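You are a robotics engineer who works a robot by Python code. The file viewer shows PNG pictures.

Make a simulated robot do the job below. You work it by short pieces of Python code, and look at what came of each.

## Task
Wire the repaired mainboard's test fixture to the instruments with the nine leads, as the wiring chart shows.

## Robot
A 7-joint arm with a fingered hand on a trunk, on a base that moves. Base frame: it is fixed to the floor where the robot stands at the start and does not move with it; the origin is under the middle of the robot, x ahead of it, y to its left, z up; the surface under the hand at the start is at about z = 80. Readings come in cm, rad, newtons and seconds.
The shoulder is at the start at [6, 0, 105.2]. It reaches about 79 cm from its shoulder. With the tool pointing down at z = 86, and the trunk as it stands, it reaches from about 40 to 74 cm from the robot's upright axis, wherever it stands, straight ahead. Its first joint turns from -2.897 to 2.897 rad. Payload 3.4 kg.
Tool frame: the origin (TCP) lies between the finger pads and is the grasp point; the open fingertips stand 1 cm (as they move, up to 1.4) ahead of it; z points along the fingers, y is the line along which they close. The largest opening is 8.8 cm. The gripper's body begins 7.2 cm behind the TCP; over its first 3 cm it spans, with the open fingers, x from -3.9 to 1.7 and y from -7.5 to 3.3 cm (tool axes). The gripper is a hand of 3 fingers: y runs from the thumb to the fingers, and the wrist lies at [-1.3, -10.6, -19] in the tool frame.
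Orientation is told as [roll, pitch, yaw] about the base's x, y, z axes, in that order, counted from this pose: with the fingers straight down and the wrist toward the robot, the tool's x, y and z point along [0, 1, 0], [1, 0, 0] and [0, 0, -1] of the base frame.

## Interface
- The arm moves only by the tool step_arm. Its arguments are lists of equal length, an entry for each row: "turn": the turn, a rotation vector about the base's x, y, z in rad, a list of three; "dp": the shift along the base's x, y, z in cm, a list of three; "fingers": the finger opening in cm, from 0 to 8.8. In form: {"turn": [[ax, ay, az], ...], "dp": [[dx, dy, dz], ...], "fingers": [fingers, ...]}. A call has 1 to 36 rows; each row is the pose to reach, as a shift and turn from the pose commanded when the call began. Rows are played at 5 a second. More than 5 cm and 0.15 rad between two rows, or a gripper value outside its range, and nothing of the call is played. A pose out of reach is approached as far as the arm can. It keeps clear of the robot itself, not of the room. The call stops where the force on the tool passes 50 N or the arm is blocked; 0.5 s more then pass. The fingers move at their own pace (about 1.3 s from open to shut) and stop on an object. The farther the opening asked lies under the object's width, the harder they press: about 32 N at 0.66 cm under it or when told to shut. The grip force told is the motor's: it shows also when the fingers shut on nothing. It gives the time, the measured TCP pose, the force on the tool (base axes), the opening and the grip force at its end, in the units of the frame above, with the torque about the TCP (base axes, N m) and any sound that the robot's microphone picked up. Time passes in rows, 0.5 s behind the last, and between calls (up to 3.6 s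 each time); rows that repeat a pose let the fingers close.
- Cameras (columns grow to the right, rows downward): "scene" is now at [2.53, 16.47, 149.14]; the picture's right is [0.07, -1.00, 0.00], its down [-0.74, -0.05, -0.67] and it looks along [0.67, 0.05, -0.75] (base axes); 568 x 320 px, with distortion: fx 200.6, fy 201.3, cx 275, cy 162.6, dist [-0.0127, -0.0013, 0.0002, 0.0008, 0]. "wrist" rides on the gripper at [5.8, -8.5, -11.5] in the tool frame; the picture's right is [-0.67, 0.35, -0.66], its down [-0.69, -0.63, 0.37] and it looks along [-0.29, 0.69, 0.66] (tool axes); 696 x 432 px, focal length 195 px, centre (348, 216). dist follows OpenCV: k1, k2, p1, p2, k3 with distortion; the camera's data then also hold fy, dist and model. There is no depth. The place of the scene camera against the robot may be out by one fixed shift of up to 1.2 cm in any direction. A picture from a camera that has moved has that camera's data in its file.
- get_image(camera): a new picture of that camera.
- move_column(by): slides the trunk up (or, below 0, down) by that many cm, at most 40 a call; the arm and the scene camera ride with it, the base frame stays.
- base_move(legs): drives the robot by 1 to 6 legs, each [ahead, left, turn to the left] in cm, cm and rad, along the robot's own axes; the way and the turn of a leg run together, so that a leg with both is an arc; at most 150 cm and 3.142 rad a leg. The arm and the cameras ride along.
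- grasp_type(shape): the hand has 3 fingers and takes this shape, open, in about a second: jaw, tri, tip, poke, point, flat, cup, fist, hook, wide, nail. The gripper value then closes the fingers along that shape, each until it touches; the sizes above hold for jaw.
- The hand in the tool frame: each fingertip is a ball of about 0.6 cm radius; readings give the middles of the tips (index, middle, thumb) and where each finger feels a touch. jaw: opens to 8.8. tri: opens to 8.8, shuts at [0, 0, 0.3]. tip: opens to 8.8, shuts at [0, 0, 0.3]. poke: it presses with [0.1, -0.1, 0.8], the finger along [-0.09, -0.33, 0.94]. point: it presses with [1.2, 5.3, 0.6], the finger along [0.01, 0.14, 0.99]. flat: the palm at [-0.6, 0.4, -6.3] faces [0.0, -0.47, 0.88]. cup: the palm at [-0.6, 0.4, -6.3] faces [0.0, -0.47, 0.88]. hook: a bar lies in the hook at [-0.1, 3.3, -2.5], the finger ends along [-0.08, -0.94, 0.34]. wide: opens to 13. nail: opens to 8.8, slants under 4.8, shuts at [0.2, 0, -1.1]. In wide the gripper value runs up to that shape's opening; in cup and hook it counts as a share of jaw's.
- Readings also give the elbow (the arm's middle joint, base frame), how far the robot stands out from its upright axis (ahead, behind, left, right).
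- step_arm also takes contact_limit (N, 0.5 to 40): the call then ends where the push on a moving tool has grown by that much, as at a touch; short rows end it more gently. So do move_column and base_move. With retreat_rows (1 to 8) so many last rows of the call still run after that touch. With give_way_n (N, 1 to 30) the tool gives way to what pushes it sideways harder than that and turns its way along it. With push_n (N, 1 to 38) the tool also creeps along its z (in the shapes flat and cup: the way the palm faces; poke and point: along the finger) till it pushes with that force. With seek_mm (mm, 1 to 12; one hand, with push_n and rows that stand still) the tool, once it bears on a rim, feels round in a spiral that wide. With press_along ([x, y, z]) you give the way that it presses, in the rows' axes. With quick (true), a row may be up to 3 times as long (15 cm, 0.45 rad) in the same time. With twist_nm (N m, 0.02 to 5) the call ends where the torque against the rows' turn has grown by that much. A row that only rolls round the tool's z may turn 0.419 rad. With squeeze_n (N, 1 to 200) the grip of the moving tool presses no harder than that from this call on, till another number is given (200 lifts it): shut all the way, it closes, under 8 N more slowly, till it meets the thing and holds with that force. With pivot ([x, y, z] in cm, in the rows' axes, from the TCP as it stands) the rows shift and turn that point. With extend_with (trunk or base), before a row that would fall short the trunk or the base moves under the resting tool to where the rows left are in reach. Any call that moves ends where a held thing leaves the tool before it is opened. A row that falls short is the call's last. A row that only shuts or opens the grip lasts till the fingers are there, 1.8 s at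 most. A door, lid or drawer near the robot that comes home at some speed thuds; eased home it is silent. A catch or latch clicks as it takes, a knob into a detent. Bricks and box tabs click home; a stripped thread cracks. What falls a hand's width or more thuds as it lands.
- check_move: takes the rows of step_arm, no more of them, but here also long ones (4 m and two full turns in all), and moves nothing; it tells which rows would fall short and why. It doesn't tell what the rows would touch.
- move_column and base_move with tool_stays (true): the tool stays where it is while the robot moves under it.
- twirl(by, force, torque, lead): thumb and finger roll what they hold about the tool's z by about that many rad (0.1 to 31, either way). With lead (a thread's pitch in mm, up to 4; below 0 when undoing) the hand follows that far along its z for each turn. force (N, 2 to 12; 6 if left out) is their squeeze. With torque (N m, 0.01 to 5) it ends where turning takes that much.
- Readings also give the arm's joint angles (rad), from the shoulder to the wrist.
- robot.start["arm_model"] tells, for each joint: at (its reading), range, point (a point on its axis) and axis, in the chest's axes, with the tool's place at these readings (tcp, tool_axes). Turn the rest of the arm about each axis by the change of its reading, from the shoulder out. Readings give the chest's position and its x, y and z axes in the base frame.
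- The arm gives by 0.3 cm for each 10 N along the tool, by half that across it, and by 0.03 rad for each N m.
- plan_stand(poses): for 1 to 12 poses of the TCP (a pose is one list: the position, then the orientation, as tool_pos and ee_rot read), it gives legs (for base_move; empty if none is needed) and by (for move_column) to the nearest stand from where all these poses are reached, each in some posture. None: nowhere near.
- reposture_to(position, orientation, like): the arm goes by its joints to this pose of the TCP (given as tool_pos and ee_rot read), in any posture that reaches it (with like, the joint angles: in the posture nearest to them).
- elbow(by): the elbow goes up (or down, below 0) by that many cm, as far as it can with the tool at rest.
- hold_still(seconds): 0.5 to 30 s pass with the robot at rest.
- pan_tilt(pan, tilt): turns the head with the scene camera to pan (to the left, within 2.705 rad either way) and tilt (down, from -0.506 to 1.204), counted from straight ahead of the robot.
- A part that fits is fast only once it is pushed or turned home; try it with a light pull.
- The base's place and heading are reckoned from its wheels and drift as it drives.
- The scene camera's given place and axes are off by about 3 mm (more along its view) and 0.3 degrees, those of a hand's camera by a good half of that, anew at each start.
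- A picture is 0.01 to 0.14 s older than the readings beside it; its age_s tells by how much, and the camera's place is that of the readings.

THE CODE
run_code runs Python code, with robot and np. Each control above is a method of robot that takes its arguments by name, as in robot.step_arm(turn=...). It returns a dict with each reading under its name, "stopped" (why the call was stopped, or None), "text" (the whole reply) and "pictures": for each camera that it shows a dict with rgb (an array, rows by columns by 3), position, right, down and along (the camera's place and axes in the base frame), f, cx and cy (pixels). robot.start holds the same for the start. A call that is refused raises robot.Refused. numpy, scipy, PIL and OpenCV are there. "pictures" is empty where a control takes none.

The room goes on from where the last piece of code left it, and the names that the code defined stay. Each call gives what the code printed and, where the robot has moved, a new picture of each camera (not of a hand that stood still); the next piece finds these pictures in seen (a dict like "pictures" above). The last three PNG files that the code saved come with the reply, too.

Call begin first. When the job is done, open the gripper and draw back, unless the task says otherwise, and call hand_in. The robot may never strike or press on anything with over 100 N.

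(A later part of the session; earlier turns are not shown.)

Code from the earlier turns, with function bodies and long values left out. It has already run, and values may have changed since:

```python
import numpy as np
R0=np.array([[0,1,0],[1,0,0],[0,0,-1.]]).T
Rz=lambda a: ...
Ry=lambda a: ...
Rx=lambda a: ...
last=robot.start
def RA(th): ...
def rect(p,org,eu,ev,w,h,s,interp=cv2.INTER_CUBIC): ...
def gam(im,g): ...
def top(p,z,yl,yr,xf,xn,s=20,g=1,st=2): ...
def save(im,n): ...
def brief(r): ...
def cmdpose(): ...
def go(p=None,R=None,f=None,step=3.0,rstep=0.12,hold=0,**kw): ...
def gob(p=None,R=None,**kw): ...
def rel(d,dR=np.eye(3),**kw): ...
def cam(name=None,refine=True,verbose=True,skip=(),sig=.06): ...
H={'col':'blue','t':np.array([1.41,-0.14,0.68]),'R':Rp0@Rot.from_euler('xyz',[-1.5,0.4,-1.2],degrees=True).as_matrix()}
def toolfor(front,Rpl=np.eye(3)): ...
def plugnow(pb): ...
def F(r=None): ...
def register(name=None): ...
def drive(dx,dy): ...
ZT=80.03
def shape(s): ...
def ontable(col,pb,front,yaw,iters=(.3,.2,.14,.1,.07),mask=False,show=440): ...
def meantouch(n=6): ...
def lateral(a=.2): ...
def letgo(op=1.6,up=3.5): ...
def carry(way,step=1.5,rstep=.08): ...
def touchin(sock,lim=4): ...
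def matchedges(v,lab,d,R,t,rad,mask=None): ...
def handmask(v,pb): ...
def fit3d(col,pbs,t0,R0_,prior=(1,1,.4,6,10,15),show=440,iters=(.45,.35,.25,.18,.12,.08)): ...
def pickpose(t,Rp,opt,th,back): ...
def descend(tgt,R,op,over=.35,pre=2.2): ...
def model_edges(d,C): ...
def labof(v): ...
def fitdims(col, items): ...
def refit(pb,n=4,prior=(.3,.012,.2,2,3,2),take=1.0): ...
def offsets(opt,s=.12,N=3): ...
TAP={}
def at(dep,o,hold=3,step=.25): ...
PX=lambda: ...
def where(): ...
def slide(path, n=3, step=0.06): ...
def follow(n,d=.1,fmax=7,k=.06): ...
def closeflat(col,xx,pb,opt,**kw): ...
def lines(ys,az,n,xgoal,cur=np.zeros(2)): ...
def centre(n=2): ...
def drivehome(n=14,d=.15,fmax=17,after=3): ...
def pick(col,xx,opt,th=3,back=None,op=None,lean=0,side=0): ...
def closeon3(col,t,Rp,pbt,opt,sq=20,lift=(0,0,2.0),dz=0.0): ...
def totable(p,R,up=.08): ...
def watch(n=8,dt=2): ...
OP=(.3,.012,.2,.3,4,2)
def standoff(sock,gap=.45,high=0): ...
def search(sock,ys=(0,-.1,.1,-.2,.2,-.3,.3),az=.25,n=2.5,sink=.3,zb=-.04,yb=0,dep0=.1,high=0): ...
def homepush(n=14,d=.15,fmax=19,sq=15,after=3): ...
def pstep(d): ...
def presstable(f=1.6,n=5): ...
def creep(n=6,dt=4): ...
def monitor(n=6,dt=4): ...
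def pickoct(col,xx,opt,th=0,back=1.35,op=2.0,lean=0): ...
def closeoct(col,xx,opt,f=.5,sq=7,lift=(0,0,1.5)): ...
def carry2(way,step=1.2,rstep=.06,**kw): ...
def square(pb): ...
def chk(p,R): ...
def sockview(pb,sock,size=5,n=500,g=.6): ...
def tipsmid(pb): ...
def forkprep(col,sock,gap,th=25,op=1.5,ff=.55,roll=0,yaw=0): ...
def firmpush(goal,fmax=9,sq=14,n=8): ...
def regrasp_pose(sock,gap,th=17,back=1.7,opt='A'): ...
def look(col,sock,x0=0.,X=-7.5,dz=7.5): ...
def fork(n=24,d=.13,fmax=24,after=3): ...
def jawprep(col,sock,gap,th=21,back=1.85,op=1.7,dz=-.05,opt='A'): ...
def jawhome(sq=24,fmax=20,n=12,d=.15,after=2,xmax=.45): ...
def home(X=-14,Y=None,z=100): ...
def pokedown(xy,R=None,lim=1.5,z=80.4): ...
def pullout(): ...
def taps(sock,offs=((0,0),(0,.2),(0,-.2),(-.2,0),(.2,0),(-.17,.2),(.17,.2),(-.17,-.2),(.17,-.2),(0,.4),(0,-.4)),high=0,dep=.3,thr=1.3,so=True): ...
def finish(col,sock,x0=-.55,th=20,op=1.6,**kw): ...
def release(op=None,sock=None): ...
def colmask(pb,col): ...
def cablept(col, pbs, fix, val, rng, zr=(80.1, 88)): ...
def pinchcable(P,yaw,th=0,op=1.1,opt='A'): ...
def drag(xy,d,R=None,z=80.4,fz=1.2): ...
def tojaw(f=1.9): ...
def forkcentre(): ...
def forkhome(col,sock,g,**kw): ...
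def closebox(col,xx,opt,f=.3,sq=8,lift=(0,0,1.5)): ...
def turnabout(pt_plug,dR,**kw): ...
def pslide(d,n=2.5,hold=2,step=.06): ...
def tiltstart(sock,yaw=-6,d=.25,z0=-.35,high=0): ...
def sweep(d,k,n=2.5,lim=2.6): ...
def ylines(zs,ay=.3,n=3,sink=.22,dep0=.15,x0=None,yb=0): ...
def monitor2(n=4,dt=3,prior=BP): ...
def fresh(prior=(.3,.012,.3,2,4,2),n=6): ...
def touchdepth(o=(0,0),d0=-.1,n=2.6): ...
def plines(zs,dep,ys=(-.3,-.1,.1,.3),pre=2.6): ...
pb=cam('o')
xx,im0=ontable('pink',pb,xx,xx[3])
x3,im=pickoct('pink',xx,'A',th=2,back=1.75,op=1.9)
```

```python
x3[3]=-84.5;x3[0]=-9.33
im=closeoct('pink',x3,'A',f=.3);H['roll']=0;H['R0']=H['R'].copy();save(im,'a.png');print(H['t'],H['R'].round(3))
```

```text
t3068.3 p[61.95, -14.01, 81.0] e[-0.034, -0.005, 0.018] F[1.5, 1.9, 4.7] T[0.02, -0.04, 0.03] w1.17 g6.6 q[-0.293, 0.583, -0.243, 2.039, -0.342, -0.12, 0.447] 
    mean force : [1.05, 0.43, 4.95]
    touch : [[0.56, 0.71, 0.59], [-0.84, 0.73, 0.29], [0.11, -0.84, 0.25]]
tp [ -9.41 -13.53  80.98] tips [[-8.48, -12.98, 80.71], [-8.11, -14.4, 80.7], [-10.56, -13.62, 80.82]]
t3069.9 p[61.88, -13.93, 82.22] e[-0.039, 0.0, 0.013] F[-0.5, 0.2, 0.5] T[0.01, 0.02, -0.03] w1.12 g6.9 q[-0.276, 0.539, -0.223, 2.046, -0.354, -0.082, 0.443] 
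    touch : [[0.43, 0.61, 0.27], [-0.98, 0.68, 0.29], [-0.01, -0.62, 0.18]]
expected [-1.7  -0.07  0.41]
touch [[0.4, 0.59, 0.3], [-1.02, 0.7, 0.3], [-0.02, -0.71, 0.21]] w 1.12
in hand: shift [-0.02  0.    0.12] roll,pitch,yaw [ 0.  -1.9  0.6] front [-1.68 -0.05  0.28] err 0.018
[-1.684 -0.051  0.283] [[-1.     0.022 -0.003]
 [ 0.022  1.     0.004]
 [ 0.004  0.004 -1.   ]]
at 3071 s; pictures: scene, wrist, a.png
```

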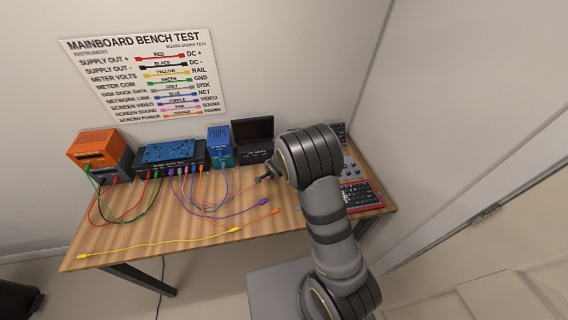

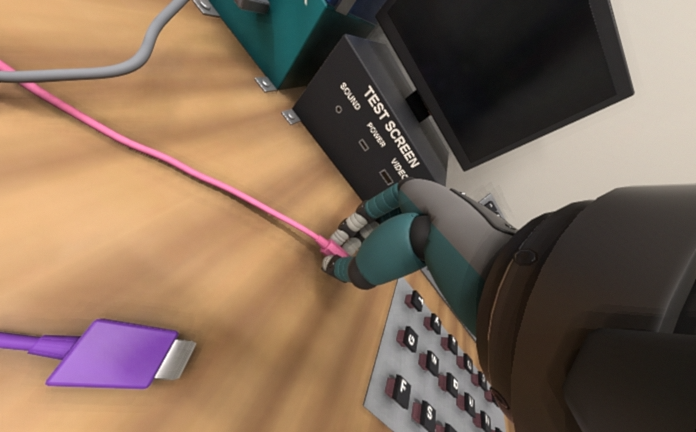

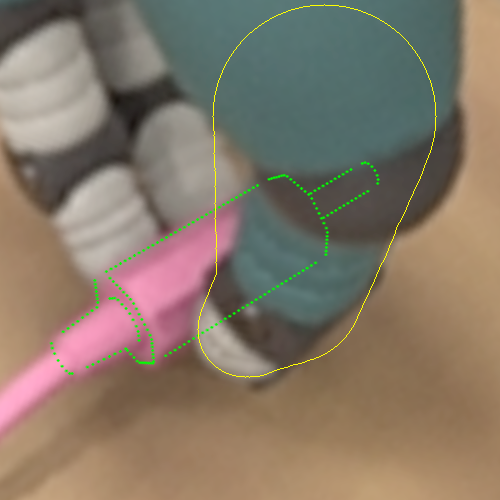

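```python
ok=carry2([(-9,-14,84,-75),(-8.5,-10,85.3,-45),(-7,-6,85.3,-15),(-5.5,-4.62,84.8,0)],contact_limit=4);print(ok)
if ok:save(fresh(OP),'a.png');pb=cam('v');print(plugnow(pb))
```

```text
(-9, -14, 84, -75) F [ 0.8 -0.3 -1.8] w 1.11 7.9 q [0.147, 0.482, 0.206, 2.047, -0.56, -0.028, 0.386]
(-8.5, -10, 85.3, -45) F [ 0.3 -0.4  0.2] w 1.08 7.2 q [0.84, 0.843, 1.035, 1.911, -0.778, 0.298, -0.173]
(-7, -6, 85.3, -15) F [ 0.4 -0.3  0.5] w 1.05 7.3 q [0.805, 1.244, 1.278, 1.595, -0.771, 0.763, -0.798]
(-5.5, -4.62, 84.8, 0) F [ 0.  -0.3  0.1] w 1.05 6.7 q [0.672, 1.372, 1.319, 1.339, -0.735, 1.007, -1.096]
True
touch [[0.51, 0.6, 0.39], [-1.0, 0.66, 0.4], [0.01, -0.7, 0.24]] w 1.17
in hand: shift [0.02 0.   0.05] roll,pitch,yaw [ 0.  -2.8  0.8] front [-1.7  -0.04  0.23] err 0.043
[-1.7  -0.04  0.23] [-0.  -2.8  0.8] [[0.48, 0.97, 0.25], [-0.94, 1.08, 0.24], [-0.1, -1.14, 0.23]]
cam fix [-0.113 -0.01  -0.058] ['sSOUND', 'sPOWER'] rms 0.07
(array([-5.603, -4.457, 84.771]), array([-0.111, -2.73 ,  0.531]))
at 3082 s; pictures: scene, wrist, a.png
```

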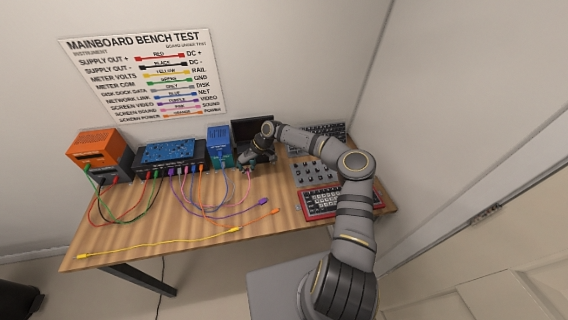

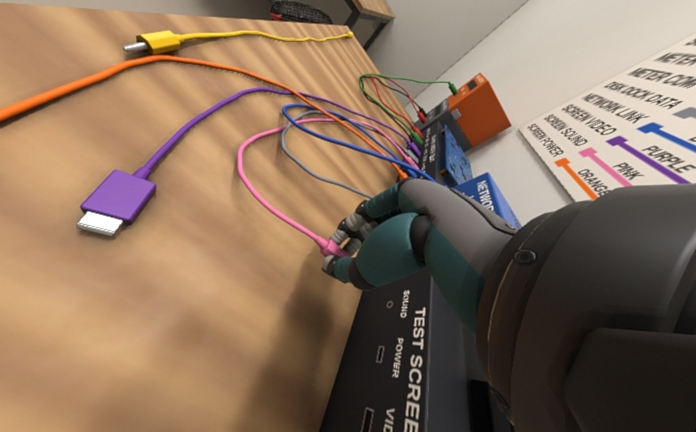

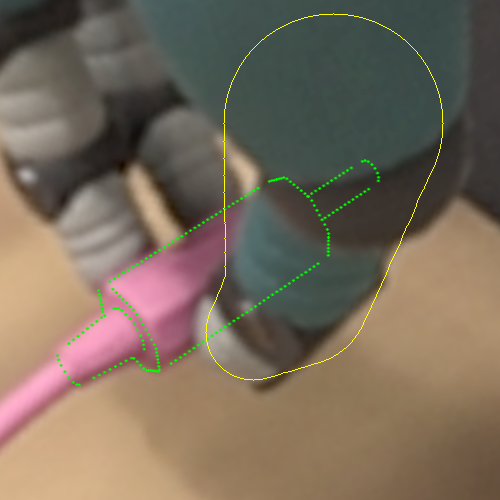

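```python
def square(pb):
    Rp=pb['tR']@H['R'];dR=Ry(-H.get('pitch',0))@Rx(H.get('roll',0))@Rp.T;arm=pb['tR']@H['t'];rel(arm-dR@arm,dR,rstep=.04)
H['pitch']=2.
print(chk(*toolfor([.6,-4.62,84.55],Ry(-2))))
print(taps('sSOUND',offs=((0,0),(0,-.2),(0,.2),(-.2,0),(.2,0),(-.17,-.2),(.17,-.2),(-.17,.2),(.17,.2))))
```

```text
every row is in reach
fingertips at the last pose, as now bent (base frame): [[70.3, -4.4, 84.5], [71.8, -4.5, 84.5], [70.6, -6.6, 84.6]]
cam fix [-0.245  0.147  0.007] ['sSOUND', 'sPOWER'] rms 0.04
move [ 3.85 -0.2  -0.31]
cam fix [-0.097  0.011  0.033] ['sPOWER', 'sVIDEO'] rms 0.11
standoff (array([-1.775, -4.553, 84.562]), array([ 0.018, -2.155, -0.076])) F [-0.  -0.  -0.1] [[0.42, 0.58, 0.41], [-0.99, 0.61, 0.44], [0.02, -0.65, 0.28]]
[0. 0.] [-1.06 -4.56 84.48] [-1.   0.   0.3] 1.16
True
at 3090 s; pictures: scene, wrist
```

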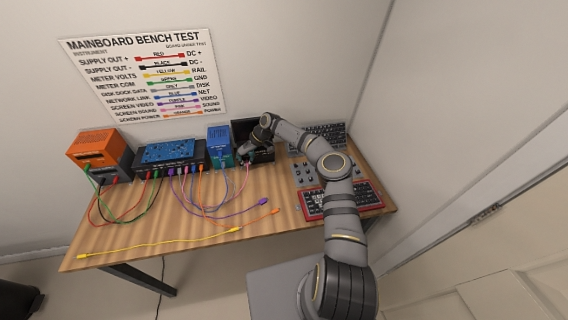

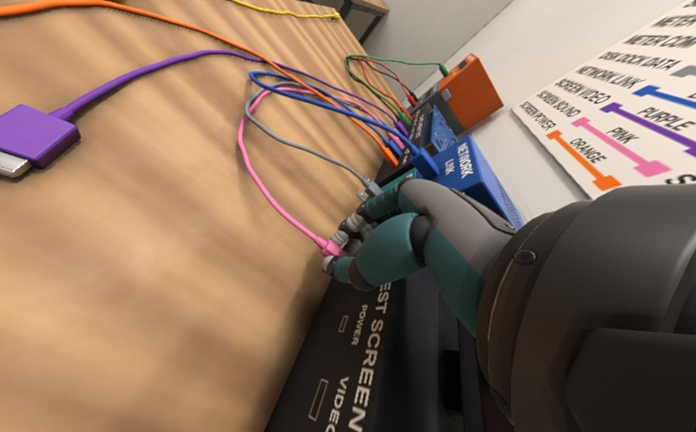

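```python
firmpush(-.6,fmax=6,sq=9,n=4);o=lateral(.22);print(where())
```

```text
0 [-0.95 -4.67 84.55] [-3.  -0.  -0.1] [0.01, 0.02, -0.02] 0.91 9.3 
1 [-0.82 -4.64 84.49] [-4.7  0.1 -0.3] [0.0, 0.0, 0.02] 0.91 9.3 
2 [-0.73 -4.62 84.52] [-4.1 -0.5  0.2] [-0.02, 0.0, 0.02] 0.85 8.9 
3 [-0.59 -4.65 84.51] [-4.   1.1  0.9] [0.02, -0.04, 0.05] 0.76 8.7 
eased [-2.5  0.4  1.1] [-0.679 -4.669 84.557]
Y+,Y-,Z+,Z-,0: [-2.1 -0.7  1.2] [-2.   2.3  0.2] [-2.7 -0.  -0.3] [-0.9  0.3  2.8] [-0.3  1.2  0.9]
[-0.678 -4.673 84.475]
at 3099 s; pictures: scene, wrist
```

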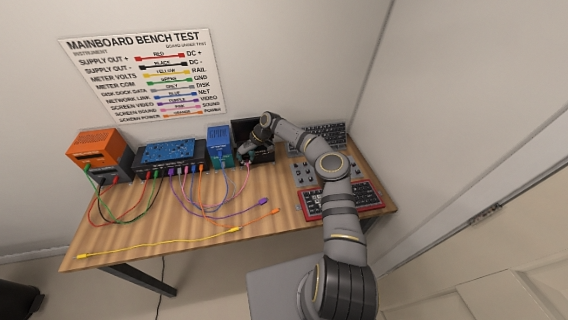

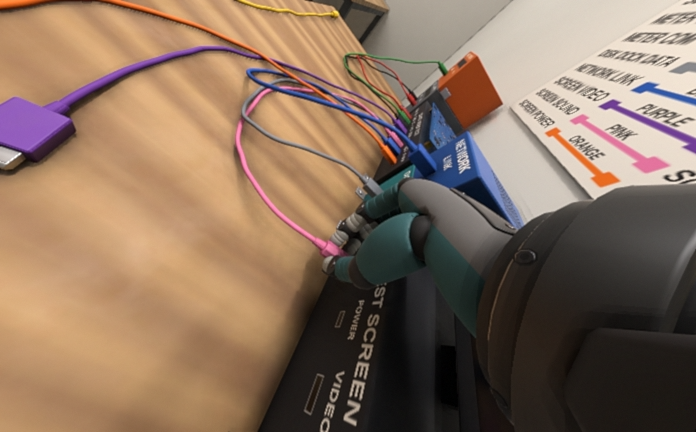

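```python
rel([0,.06,.1],hold=1);firmpush(-.5,fmax=7,sq=11,n=3)
g=finish('pink','sSOUND',-.55,th=15,op=1.6);print(g)
```

```text
0 [-0.63 -4.63 84.62] [-2.1  1.4 -0.4] [-0.01, 0.02, -0.03] 0.92 10.1 
1 [-0.42 -4.62 84.58] [-5.3  0.4 -0.6] [-0.02, 0.01, 0.02] 0.92 10.3 
eased [-1.6 -0.   0.5] [-0.466 -4.628 84.591]
relaxed [0.8 0.4 0.2]
open [0.2 0.1 0.2] None
t3112.6 p[63.8, -12.02, 92.07] e[-0.52, -0.14, -0.065] F[-0.4, 0.5, 0.0] T[-0.02, 0.02, -0.01] w1.53 g0.0 q[0.0, 0.468, 0.44, 1.927, -1.559, 0.866, 1.431] 
    mean force : [-0.19, -0.69, 0.61]
cam fix [-0.014 -0.068  0.044] ['sPOWER', 'sVIDEO'] rms 0.02
pink sSOUND gap 0.69 off [0.   0.03] turn [ 1.6 -3.1  1.8] err 0.078
t3115.9 p[67.67, -5.34, 89.86] e[-0.26, -0.003, 1.505] F[0.4, 0.6, -0.1] T[0.01, 0.0, 0.01] w1.53 g0.1 q[0.735, 1.293, 1.395, 1.428, -0.824, 0.874, -1.143] 
cam fix [-0.076  0.045 -0.022] ['sPOWER', 'sVIDEO'] rms 0.02
cam fix [-0.102 -0.062  0.046] ['sPOWER', 'sVIDEO'] rms 0.07
err [ 0.12 -0.01  0.09]
grip 1.16 6.9 [[0.48, 0.6, 0.27], [-0.89, 0.61, 0.4], [0.04, -0.61, 0.34]] [ 0.1  0.1 -0. ]
cam fix [-0.199 -0.014 -0.033] ['sPOWER', 'sVIDEO'] rms 0.07
[-1.831 -0.061  0.705]
centre [0.2 0.3 0.2] -> [-0.2  0.3 -0. ]
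0 [-0.54 -4.68 84.57] [-0.7 -2.1  1.5] [-0.01, -0.05, -0.11] 0.78 22.8 
1 [-0.47 -4.64 84.66] [-2.1 -2.   0.9] [-0.01, -0.04, -0.06] 0.78 22.2 
2 [-0.44 -4.66 84.65] [-5.2 -1.8  1.5] [-0.02, -0.06, -0.05] 0.78 22.2 
3 [-0.41 -4.49 84.65] [-7.5  1.3  0.2] [0.06, 0.04, 0.04] 0.73 21.5 
4 [-0.26 -4.54 84.69] [-8.9 -1.2  1.4] [0.01, 0.0, -0.01] 0.7 21.8 
5 [-0.06 -4.63 84.71] [-7.4 -0.4  3.2] [0.02, -0.02, -0.06] 0.68 20.4 
6 [-0.01 -4.6  84.77] [-8.5 -1.   3.4] [0.01, 0.05, -0.02] 0.81 23.9 
7 [ 0.15 -4.65 84.9 ] [-9.2 -1.3  5.3] [0.06, 0.02, -0.04] 0.77 23.9 
8 [ 0.18 -4.66 84.91] [-11.7  -1.8   6.5] [0.02, 0.02, -0.07] 0.8 23.8 
9 [ 0.26 -4.59 84.87] [-14.   -3.3   7.6] [-0.03, 0.0, -0.07] 0.8 23.9 
10 [ 0.44 -4.63 84.93] [-14.9  -1.3   8. ] [0.0, 0.1, -0.01] 0.78 23.6 
11 [ 0.65 -4.53 85.04] [-12.8  -1.    8.2] [-0.07, 0.03, 0.01] 0.81 4.8 
eased [-1.  -0.2  7.3] [ 0.507 -4.634 84.943]
relaxed [-1.1  0.2  7.8]
open [ 0.1 -0.3  0.6] None
t3147.5 p[63.8, -12.29, 92.01] e[-0.521, -0.141, -0.074] F[0.1, -0.6, 0.0] T[0.01, 0.01, -0.01] w1.78 g0.0 q[-0.342, 0.436, 0.042, 1.92, -1.433, 0.738, 1.417] 
    mean force : [-0.15, -0.44, 0.3]
cam fix [ 0.093 -0.017  0.229] ['sPOWER', 'sVIDEO'] rms 0.04
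pink sSOUND gap 0.16 off [0.02 0.03] turn [ 1.5 -3.8  0.3] err 0.075
0.15507966400158524
at 3147 s; pictures: scene, wrist, b.png, a.png
```

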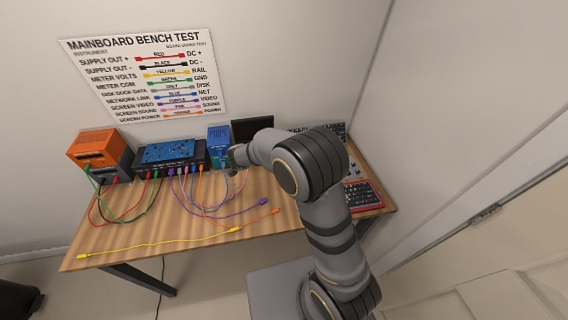

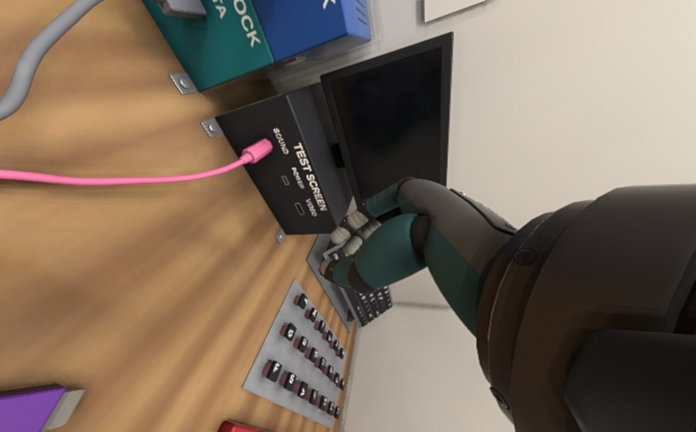

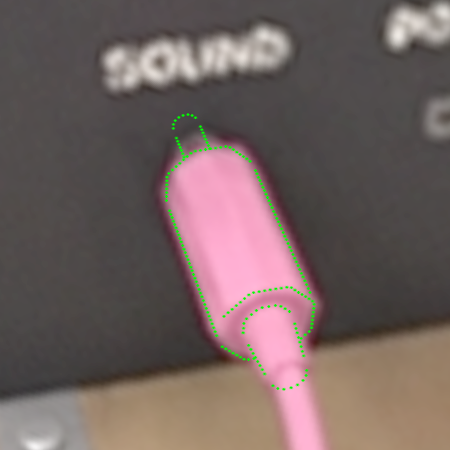

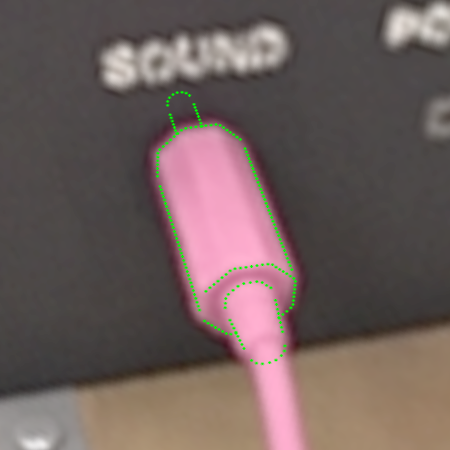

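```python
g=forkhome('pink','sSOUND',.3);print(g)
```

```text
t3150.8 p[66.38, -5.52, 89.54] e[-0.439, -0.001, 1.497] F[-0.6, -0.3, 0.0] T[0.0, 0.0, 0.0] w1.78 g0.0 q[0.428, 0.658, 0.597, 1.696, -2.545, -0.508, 0.997] 
cam fix [-0.125  0.066 -0.089] ['sPOWER', 'sVIDEO'] rms 0.02
cam fix [-0.17   0.059 -0.016] ['sPOWER', 'sVIDEO'] rms 0.08
err [-0.05  0.01  0.06]
fork 0.56 4.0 [[0.12, 0.18, 0.3], None, [-0.05, -0.25, 0.25]] [0.1 0.2 0.2]
touch off [ 0.08  0.04 -0.14] [-1.3 -0.4  0.9]
touch off [ 0.1   0.1  -0.13] [-1.1  0.8  1.7]
0:[-1.0, 0.8, 0.8] 1:[-1.0, 0.4, -0.0] 2:[-0.7, 0.1, 0.0] 3:[-2.0, 0.3, -0.0] 4:[-4.3, 0.0, -0.1] 5:[-5.3, -0.7, 0.1] 6:[-6.9, 0.1, -0.1] 7:[-8.5, 0.4, 0.3] 8:[-9.0, 0.5, 0.0]snap 9:[-10.9, 0.1, 0.0] 10:[-12.1, 1.3, 0.1] 11:[-6.8, 0.7, 0.4]
0.29 [[-0.03, 0.68, 0.06], None, [0.03, -0.43, 0.13]]
cam fix [-0.213 -0.057 -0.111] ['sPOWER', 'sVIDEO'] rms 0.07
tips [array([-2.29, -3.65, 84.01]), array([-2.38, -5.57, 84.06])]
relaxed [ 1.8 -0.2 -0.2]
t3179.7 p[68.19, -5.67, 87.71] e[-0.439, 0.002, 1.498] F[0.3, 0.2, -0.3] T[0.0, -0.01, 0.01] w1.2 g0.1 q[0.295, 0.716, 0.436, 1.602, -2.428, -0.546, 0.908] 
t3184.1 p[63.8, -12.46, 92.08] e[-0.525, -0.135, -0.073] F[-0.7, -0.1, 0.6] T[0.01, 0.0, 0.0] w1.2 g0.1 q[0.267, 0.564, 0.757, 1.916, -1.663, 1.012, 1.408] 
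    mean force : [0.19, -0.5, -0.08]
cam fix [-0.092 -0.167  0.03 ] ['sPOWER', 'sVIDEO'] rms 0.03
pink sSOUND gap -0.1 off [0.   0.03] turn [ 1.8 -1.8  1.5] err 0.102
-0.10487078362958052
at 3184 s; pictures: scene, wrist, a.png
```

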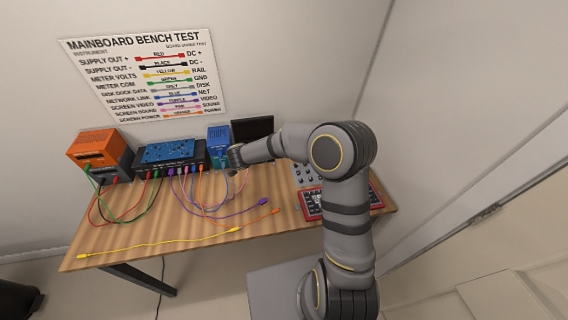

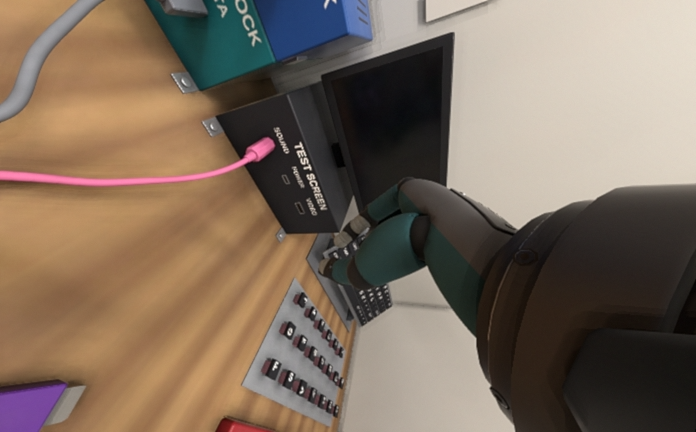

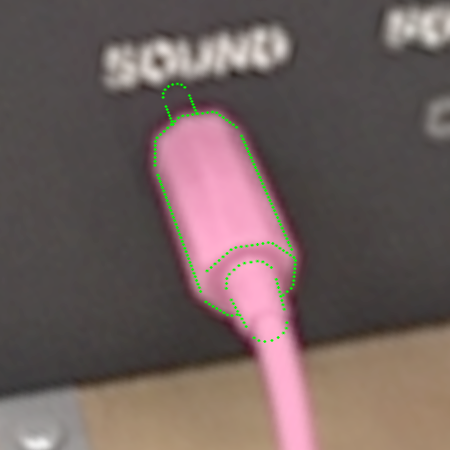

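```python
home(X=-14,Y=-15,z=100);shape('jaw');go(f=2.6,hold=6,squeeze_n=200)
gob([-16,-16,94],R0,hold=3);pb=cam('o');xx,im0=ontable('purple',pb,[-19,-9.9],-70)
print(chk([xx[0]-.5,xx[1]+1.6,81],Rz(xx[3])@RA(2)))
brief(gob([xx[0]-1,xx[1]+1,87],Rz(xx[3])@RA(2),hold=3));pb=cam('o');xx,im0=ontable('purple',pb,xx,xx[3]);save(im0,'b.png')
x3,im=pickoct('purple',xx,'A',th=2,back=1.8,op=2.7);save(im,'a.png')
```

```text
t3188.7 p[57.07, -14.95, 100.02] e[0.001, 0.003, -0.068] F[1.1, -0.1, 0.2] T[-0.01, 0.01, -0.02] w1.2 g0.1 q[0.19, -0.056, 0.234, 2.128, -0.113, 0.429, 0.192] 
purple on table [-19.08  -9.7   80.03 -67.99] err 0.025
every row is in reach
fingertips at the last pose, as now bent (base frame): [[53.8, -7.0, 80.6], [54.3, -8.3, 80.7], [50.3, -8.7, 80.7]]
t3196.1 p[51.64, -8.57, 87.09] e[-0.038, 0.0, 0.319] F[0.5, -0.1, -0.3] T[0.02, -0.02, -0.01] w2.43 g0.0 q[0.288, 0.14, 0.475, 2.438, -0.099, -0.065, -0.077] 
    mean force : [-0.03, 0.32, -0.43]
purple on table [-19.12  -9.9   80.03 -68.03] err 0.032
t3196.9 p[52.04, -8.22, 85.86] e[-0.038, 0.0, 0.319] F[-0.8, -0.9, 0.3] T[0.01, -0.03, -0.02] w2.56 g0.0 q[0.136, 0.188, 0.335, 2.424, -0.023, -0.105, -0.145] 
STOPPED: stopped in row 12: the force on the tool changed by as much as was asked; the commanded pose now lies on the row's line, as far along as the tool got []
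t3203.5 p[51.86, -8.0, 81.06] e[-0.038, 0.0, 0.319] F[-0.2, -0.6, 1.2] T[0.01, -0.04, 0.0] w2.66 g0.0 q[0.031, 0.375, 0.23, 2.412, 0.037, -0.279, -0.223] STOP: stopped in row 12: the force on the tool changed by as much as was asked; the commanded pose now lies on the row's line, as far along as the tool got
    touch : [[0.87, 2.1, 0.99], None, None]
    stopped in row 12 : the force on the tool changed by as much as was asked; the commanded pose now lies on the row's line, as far along as the tool got
tool [-19.795  -8.244  81.015] aim [-19.795  -8.22   81.13 ]
purple on table [-19.13  -9.85  80.03 -68.81] err 0.032
pressed [0.2 0.5 5.6] 2.39 [[0.75, 1.89, 0.99], None, [0.32, -2.07, 1.02]] tp [-19.75  -8.19  80.99] tips [[-18.22, -7.1, 80.72], [-17.72, -8.35, 80.69], [-21.58, -8.96, 80.68]]
purple on table [-19.05  -9.83  80.03 -66.92] err 0.048
plug in tool [-1.76  0.03  0.5 ]
at 3207 s; pictures: scene, wrist, b.png, a.png
```

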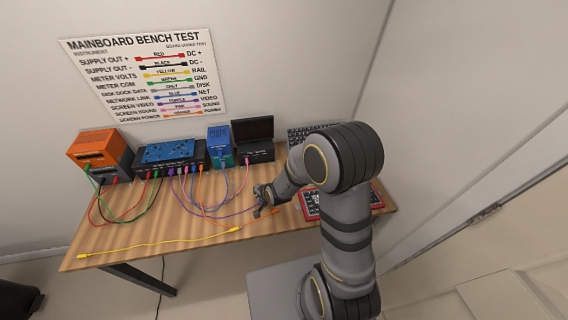

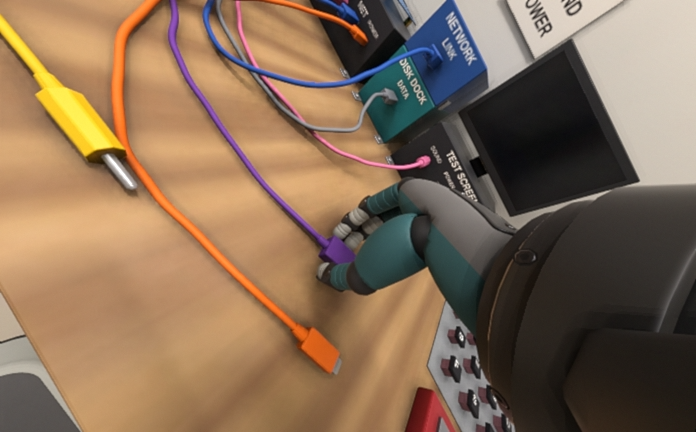

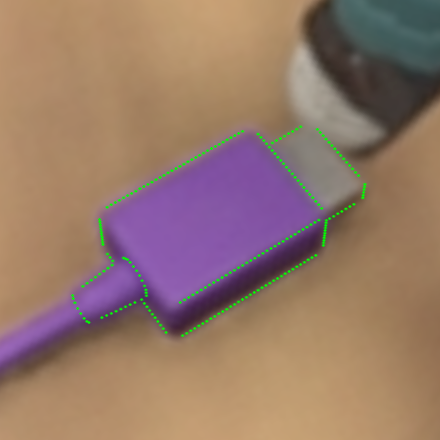

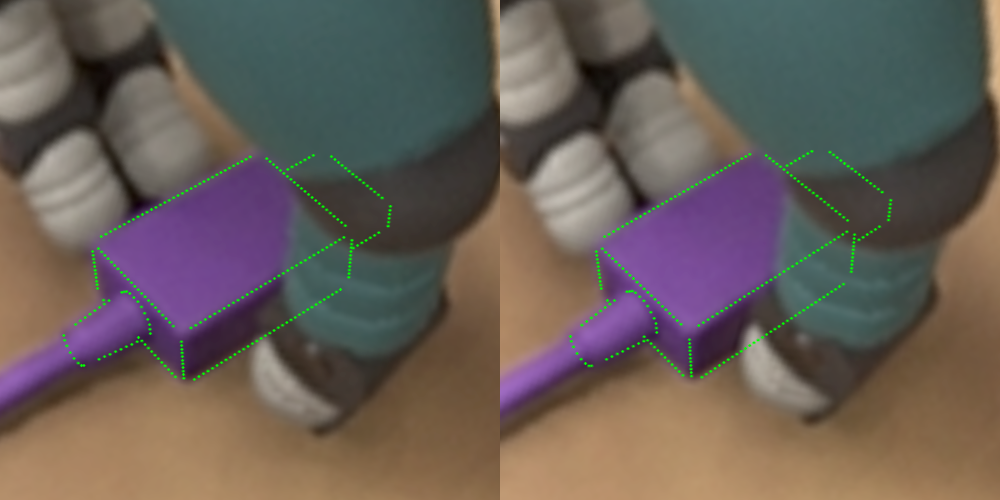

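```python
x3[3]=-68
im=closebox('purple',x3,'A',f=.9,sq=8);H['pitch']=0;H['R0']=H['R'].copy();save(im,'a.png');print(H['t'],H['R'].round(3))
```

```text
t3208.8 p[52.03, -7.82, 81.07] e[-0.035, -0.005, 0.319] F[0.2, 0.8, 5.8] T[0.09, -0.1, 0.01] w1.56 g8.3 q[0.031, 0.379, 0.232, 2.409, 0.035, -0.284, -0.222] 
    mean force : [0.88, 0.86, 5.66]
    touch : [[0.69, 1.3, 0.71], [-1.02, 1.06, 0.31], [0.04, -1.0, 0.12]]
tp [-19.6   -8.13  81.08] tips [[-18.5, -7.19, 80.61], [-17.82, -8.51, 80.81], [-20.9, -8.67, 80.91]]
t3210.1 p[51.92, -7.96, 82.49] e[-0.038, 0.0, 0.317] F[0.7, -1.2, 0.9] T[-0.01, 0.02, -0.01] w1.54 g7.9 q[0.038, 0.323, 0.243, 2.416, 0.035, -0.23, -0.211] 
    touch : [[0.53, 1.13, 0.43], [-0.96, 1.0, 0.32], [-0.02, -0.89, 0.18]]
expected [-1.76 -0.13  0.59]
touch [[0.48, 1.12, 0.36], [-1.0, 1.0, 0.28], [-0.06, -0.91, 0.2]] w 1.54
in hand: shift [ 0.11  0.   -0.06] roll,pitch,yaw [-0.6 -0.8 -1.8] front [-1.87  0.03  0.65] err 0.026
[-1.868  0.032  0.65 ] [[-0.999 -0.031 -0.025]
 [-0.032  0.999  0.015]
 [ 0.025  0.016 -1.   ]]
at 3212 s; pictures: scene, wrist, a.png
```

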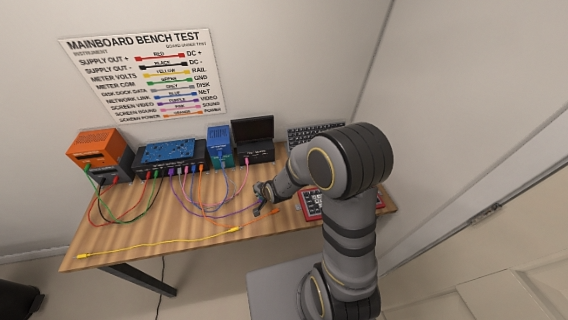

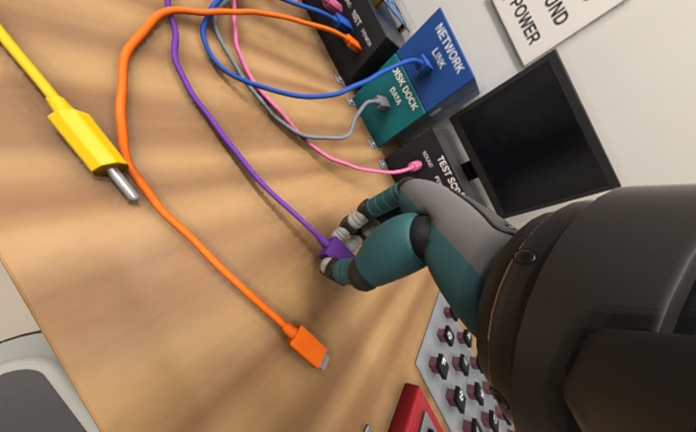

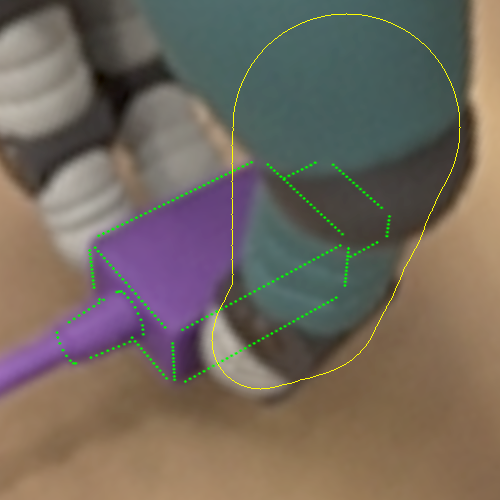

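```python
ok=carry2([(-19,-11,86,-68),(-17,-14,90,-68),(-13,-16,91,-68)],contact_limit=3);print(ok)
```

```text
(-19, -11, 86, -68) F [0.3 0.7 0.3] w 1.6 8.1 q [0.443, 0.176, 0.597, 2.44, -0.278, -0.094, 0.037]
(-17, -14, 90, -68) F [ 0.6 -0.6  0.3] w 1.64 7.6 q [1.316, 0.274, 1.386, 2.363, -0.501, 0.106, 0.087]
(-13, -16, 91, -68) F [-0.4  0.5  0. ] w 1.62 8.5 q [1.182, 0.407, 1.225, 2.192, -0.576, 0.211, 0.054]
True
at 3219 s; pictures: scene, wrist
```

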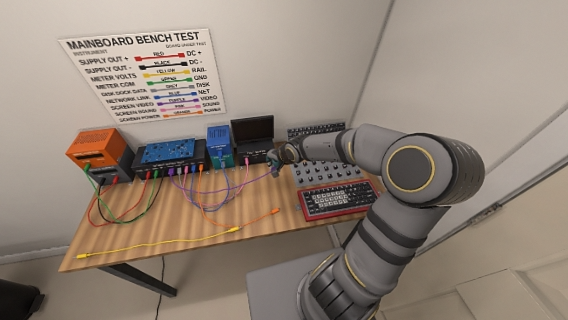

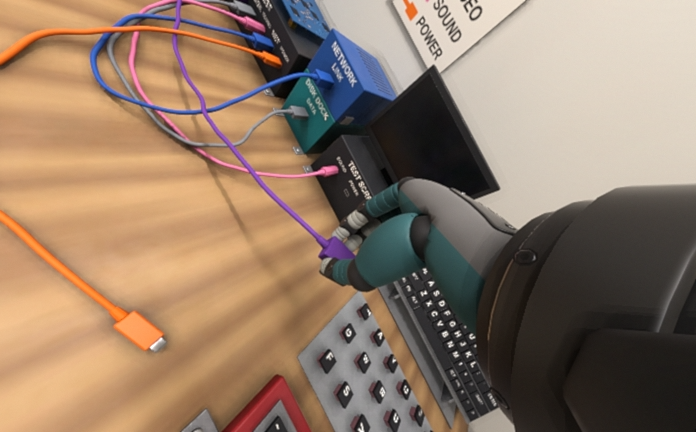

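```python
ok=carry2([(-9.5,-15,89.5,-45),(-7,-13.5,86.5,-20),(-5.5,-12.62,84.8,0)],contact_limit=3);print(ok)
if ok:save(fresh(),'a.png');pb=cam('v');print(plugnow(pb));print(chk(*toolfor([.6,-12.62,84.55])))
```

```text
(-9.5, -15, 89.5, -45) F [ 0.4  0.2 -0.1] w 1.62 8.0 q [1.157, 0.887, 1.299, 1.95, -0.75, 0.487, -0.372]
(-7, -13.5, 86.5, -20) F [ 0.5  0.4 -0.5] w 1.62 8.0 q [1.021, 1.241, 1.335, 1.646, -0.745, 0.824, -0.908]
(-5.5, -12.62, 84.8, 0) F [-0.1 -0.3 -0.7] w 1.62 8.2 q [0.85, 1.41, 1.379, 1.332, -0.737, 1.147, -1.288]
True
touch [[0.49, 0.98, 0.4], [-0.88, 1.01, 0.31], [-0.0, -1.0, 0.2]] w 1.62
in hand: shift [-0.06  0.    0.19] roll,pitch,yaw [-1.4 -2.2 -0.8] front [-1.82 -0.09  0.46] err 0.036
[-1.82 -0.09  0.46] [-1.4 -2.2 -0.8] [[0.47, 1.37, 0.46], [-0.93, 1.37, 0.32], [-0.02, -1.44, 0.12]]
cam fix [-0.006  0.051  0.036] ['sVIDEO'] rms 0.02
(array([ -5.519, -12.595,  84.939]), array([-1.333, -2.147, -0.821]))
every row is in reach
fingertips at the last pose, as now bent (base frame): [[69.7, -12.2, 84.7], [71.1, -12.3, 84.8], [70.1, -15.0, 84.7]]
at 3228 s; pictures: scene, wrist, a.png
```

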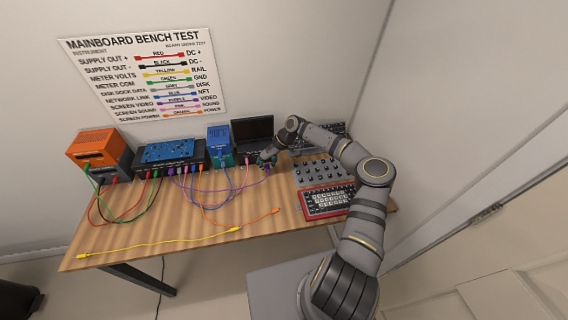

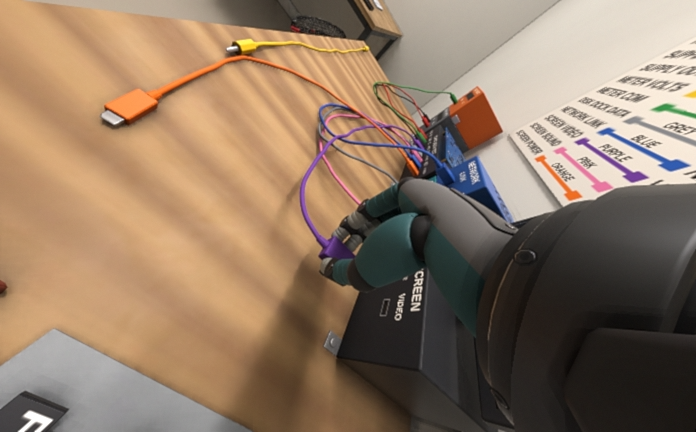

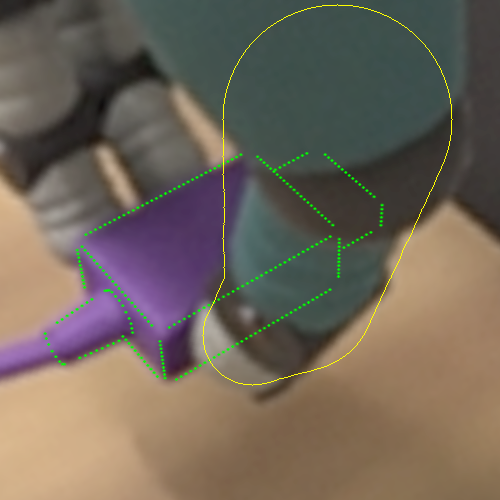

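```python
ims=[]
for i in range(2):
    ims.append(fresh((.3,.012,.3,8,8,4),n=5));print(np.degrees(np.arcsin(H['R'][2,1])),np.degrees(np.arcsin(H['R'][2,0])))
    rel([0,0,.3 if i==0 else -.3],hold=1)
save(np.hstack(ims),'a.png')
T=[];TT=[]
for i in range(6):
    r=rel([0,.05*(-1)**i,0],hold=1);TT.append(r['fingertips']);T.append(r['touch'])
print(np.mean(T,0).round(2),np.mean(TT,0).round(2))
```

```text
touch [[0.48, 1.0, 0.4], [-0.89, 0.97, 0.28], [0.02, -1.01, 0.22]] w 1.62
in hand: shift [-0.01  0.    0.04] roll,pitch,yaw [-4.5 -2.8 -1.1] front [-1.81 -0.11  0.42] err 0.029
[-1.81 -0.11  0.42] [-4.4 -2.8 -1. ] [[0.47, 1.37, 0.46], [-0.93, 1.37, 0.32], [-0.02, -1.44, 0.12]]
5.38020107166446 -1.4480496984278954
touch [[0.52, 1.0, 0.32], [-0.99, 1.01, 0.24], [0.0, -0.99, 0.22]] w 1.75
in hand: shift [ 0.01  0.   -0.01] roll,pitch,yaw [-5.  -2.2 -1. ] front [-1.82 -0.09  0.43] err 0.028
[-1.82 -0.09  0.43] [-5.  -2.2 -0.9] [[0.5, 1.38, 0.32], [-0.97, 1.51, 0.3], [-0.02, -1.44, 0.12]]
5.9121865440098915 -0.8110249975822087
[[ 0.49  0.98  0.32]
 [-1.    1.    0.22]
 [ 0.   -1.01  0.2 ]] [[ 0.5   1.38  0.32]
 [-0.97  1.51  0.3 ]
 [-0.02 -1.44  0.12]]
at 3238 s; pictures: scene, wrist, a.png
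```

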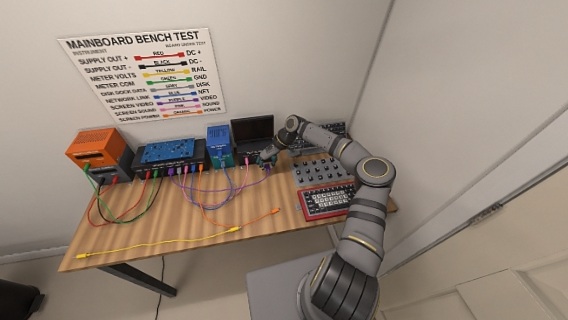

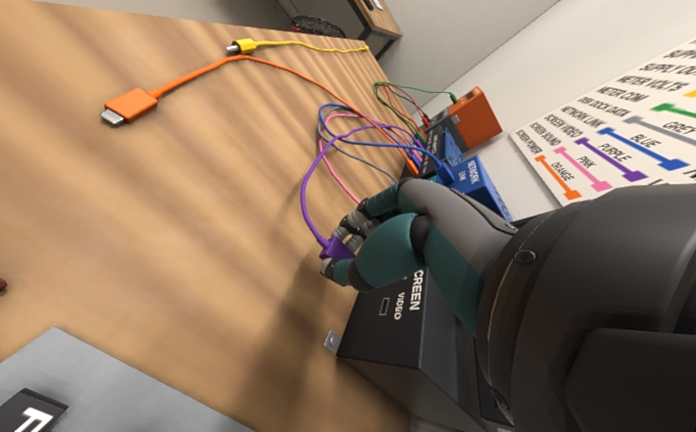

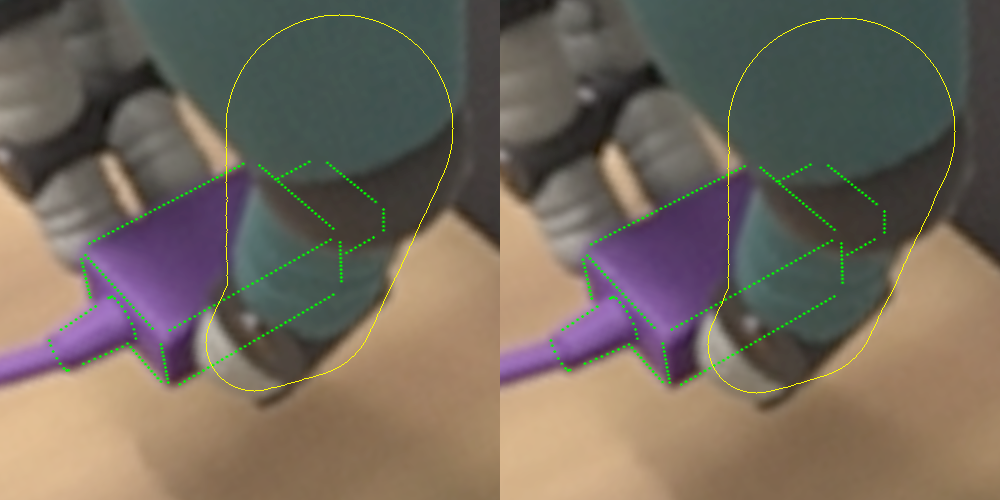

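```python
def plines2(zs,dep,ay=.35,yb=0):
    for j,z in enumerate(zs):
        s=1 if j%2==0 else -1
        at(dep-.45,np.array([yb-s*ay,z]),hold=0,step=.3);f0=at(dep,np.array([yb-s*ay,z]),hold=3,step=.2)
        f1=at(dep,np.array([yb+s*ay,z]),hold=3,step=.07);f2=at(dep,np.array([yb-s*.15,z]),hold=0,step=.07);f2=at(dep,np.array([yb,z]),hold=4,step=.07)
        print(z,f0.round(1),f1.round(1),f2.round(1),where().round(2),last['gripper_width'],last.get('heard',''))
        if abs(f1[1])>.3*abs(f1[0])+.7 or f2[0]>.45*f0[0]:TAP['o']=(yb,z);return True
        at(dep-.45,np.array([yb,z]),hold=0,step=.3)
    return False
H['pitch']=1.
if standoff('sVIDEO',gap=.5):
    dep,f=touchdepth((-.35,0),n=3.6);print(plines2([0,-.1,.1,-.2,.2],dep))
```

```text
cam fix [-0.127  0.048 -0.062] ['sVIDEO'] rms 0.03
move [ 4.13  0.02 -0.47]
standoff (array([ -1.279, -12.652,  84.426]), array([-0.278, -1.159, -0.218])) F [ 0.2  0.3 -0.3] [[0.47, 0.95, 0.31], [-0.87, 1.06, 0.25], [0.01, -0.93, 0.22]]
depth 0.35 [-3.2  0.5 -0.2] [ -0.6  -12.97  84.7 ]
0 [-3.4  0.6 -0.6] [-3.8 -2.8 -0. ] [-2.2 -1.  -0.2] [ -0.47 -12.64  84.55] 1.62 
True
at 3256 s; pictures: scene, wrist
```

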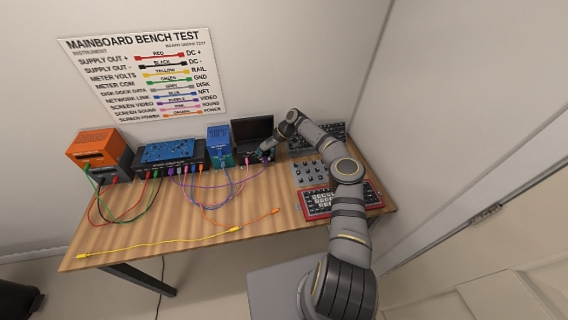

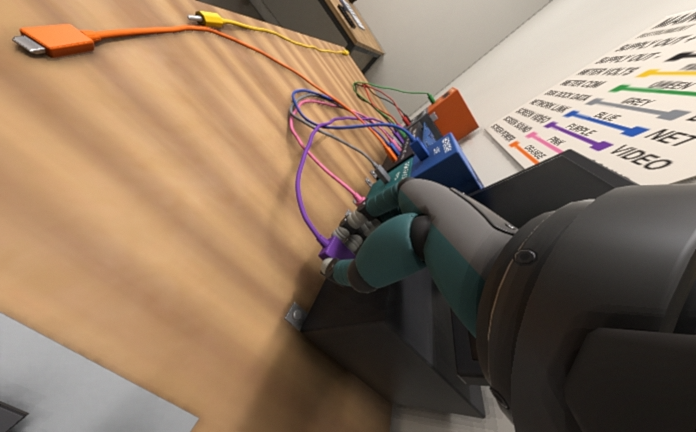

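```python
rel([.08,-.12,0],hold=3);print(F(),last['ft_torque'],where().round(2));o=lateral(.25);print(where(),last['ft_torque'])
```

```text
[-2.4  0.   0.3] [0.01, 0.03, -0.03] [ -0.44 -12.72  84.54]
Y+,Y-,Z+,Z-,0: [-2.3 -1.3 -0.2] [-4.2  2.1  0.5] [-2.8  0.7 -0. ] [-2.4  0.9  0.7] [-3.2  1.2  0.2]
[ -0.406 -12.723  84.516] [-0.02, 0.0, 0.0]
at 3262 s; pictures: scene, wrist
```

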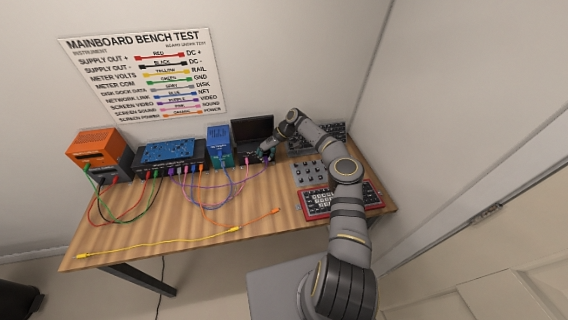

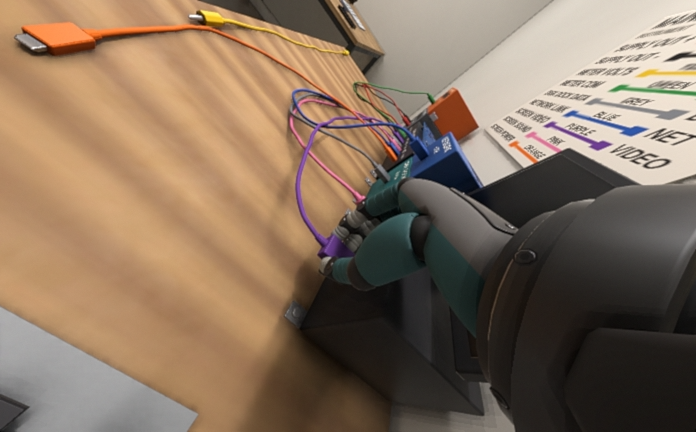

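```python
rel([0,.06,0],hold=1);sn=jawhome(sq=18,fmax=15,n=10,d=.15,after=1,xmax=.65);print(sn)
```

```text
0 [ -0.3  -12.7   84.54] [-3.8 -0.3 -0.1] [-0.01, -0.01, 0.0] 1.3 17.6 
1 [ -0.24 -12.66  84.59] [-5.7 -0.2  1.9] [-0.01, 0.02, -0.01] 1.3 17.6 
2 [ -0.18 -12.73  84.59] [-8.4  0.5  0.3] [-0.03, 0.02, 0.02] 1.3 17.5 
3 [ -0.19 -12.61  84.59] [-11.1   0.7   0.9] [-0.01, 0.04, 0.1] 1.32 17.5 
4 [ -0.02 -12.65  84.58] [-10.9   0.7   1. ] [0.0, 0.01, 0.04] 1.29 17.9 
5 [  0.06 -12.66  84.64] [-14.7  -0.2   0.3] [-0.03, 0.06, 0.04] 1.33 18.1 
6 [  0.32 -12.75  84.64] [-12.    1.1  -0.4] [-0.01, 0.05, 0.02] 1.39 18.3 snap
7 [  0.43 -12.75  84.59] [-12.7  -0.2  -0.2] [-0.03, 0.05, -0.03] 1.39 18.2 
eased [-0.5  1.6 -0.1] [  0.271 -12.603  84.591]
True
at 3269 s; pictures: scene, wrist
```

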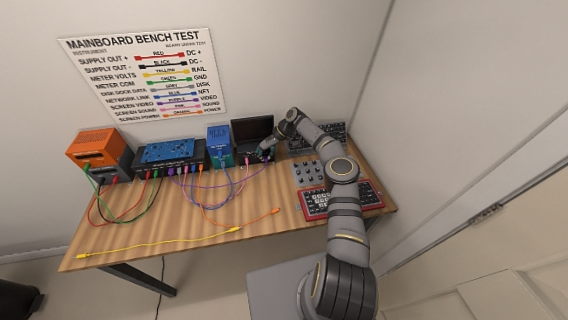

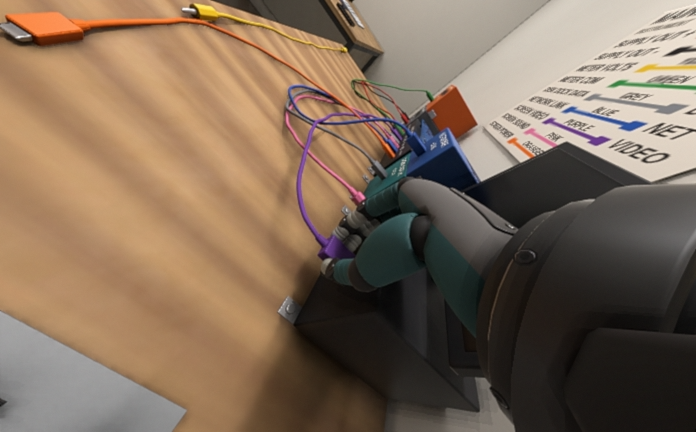

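```python
rel([0,.08,0],hold=1);release(2.6,'sVIDEO')
g,im=look('purple','sVIDEO',-.2);save(im,'a.png')
```

```text
relaxed [0.5 0.  0.8]
open [0.1 0.  0.3] None
t3280.2 p[63.46, -20.07, 92.02] e[-0.523, -0.141, -0.068] F[-0.9, 0.0, -0.4] T[0.01, -0.01, -0.03] w2.49 g0.2 q[-0.169, 0.346, 0.01, 2.035, -1.581, 0.583, 1.431] 
    mean force : [0.07, -0.46, 0.19]
cam fix [-0.024 -0.056 -0.019] ['sPOWER'] rms 0.02
purple sVIDEO gap 0.01 off [0.02 0.05] turn [ 3.1 -3.5  0.2] err 0.065
at 3280 s; pictures: scene, wrist, a.png
```

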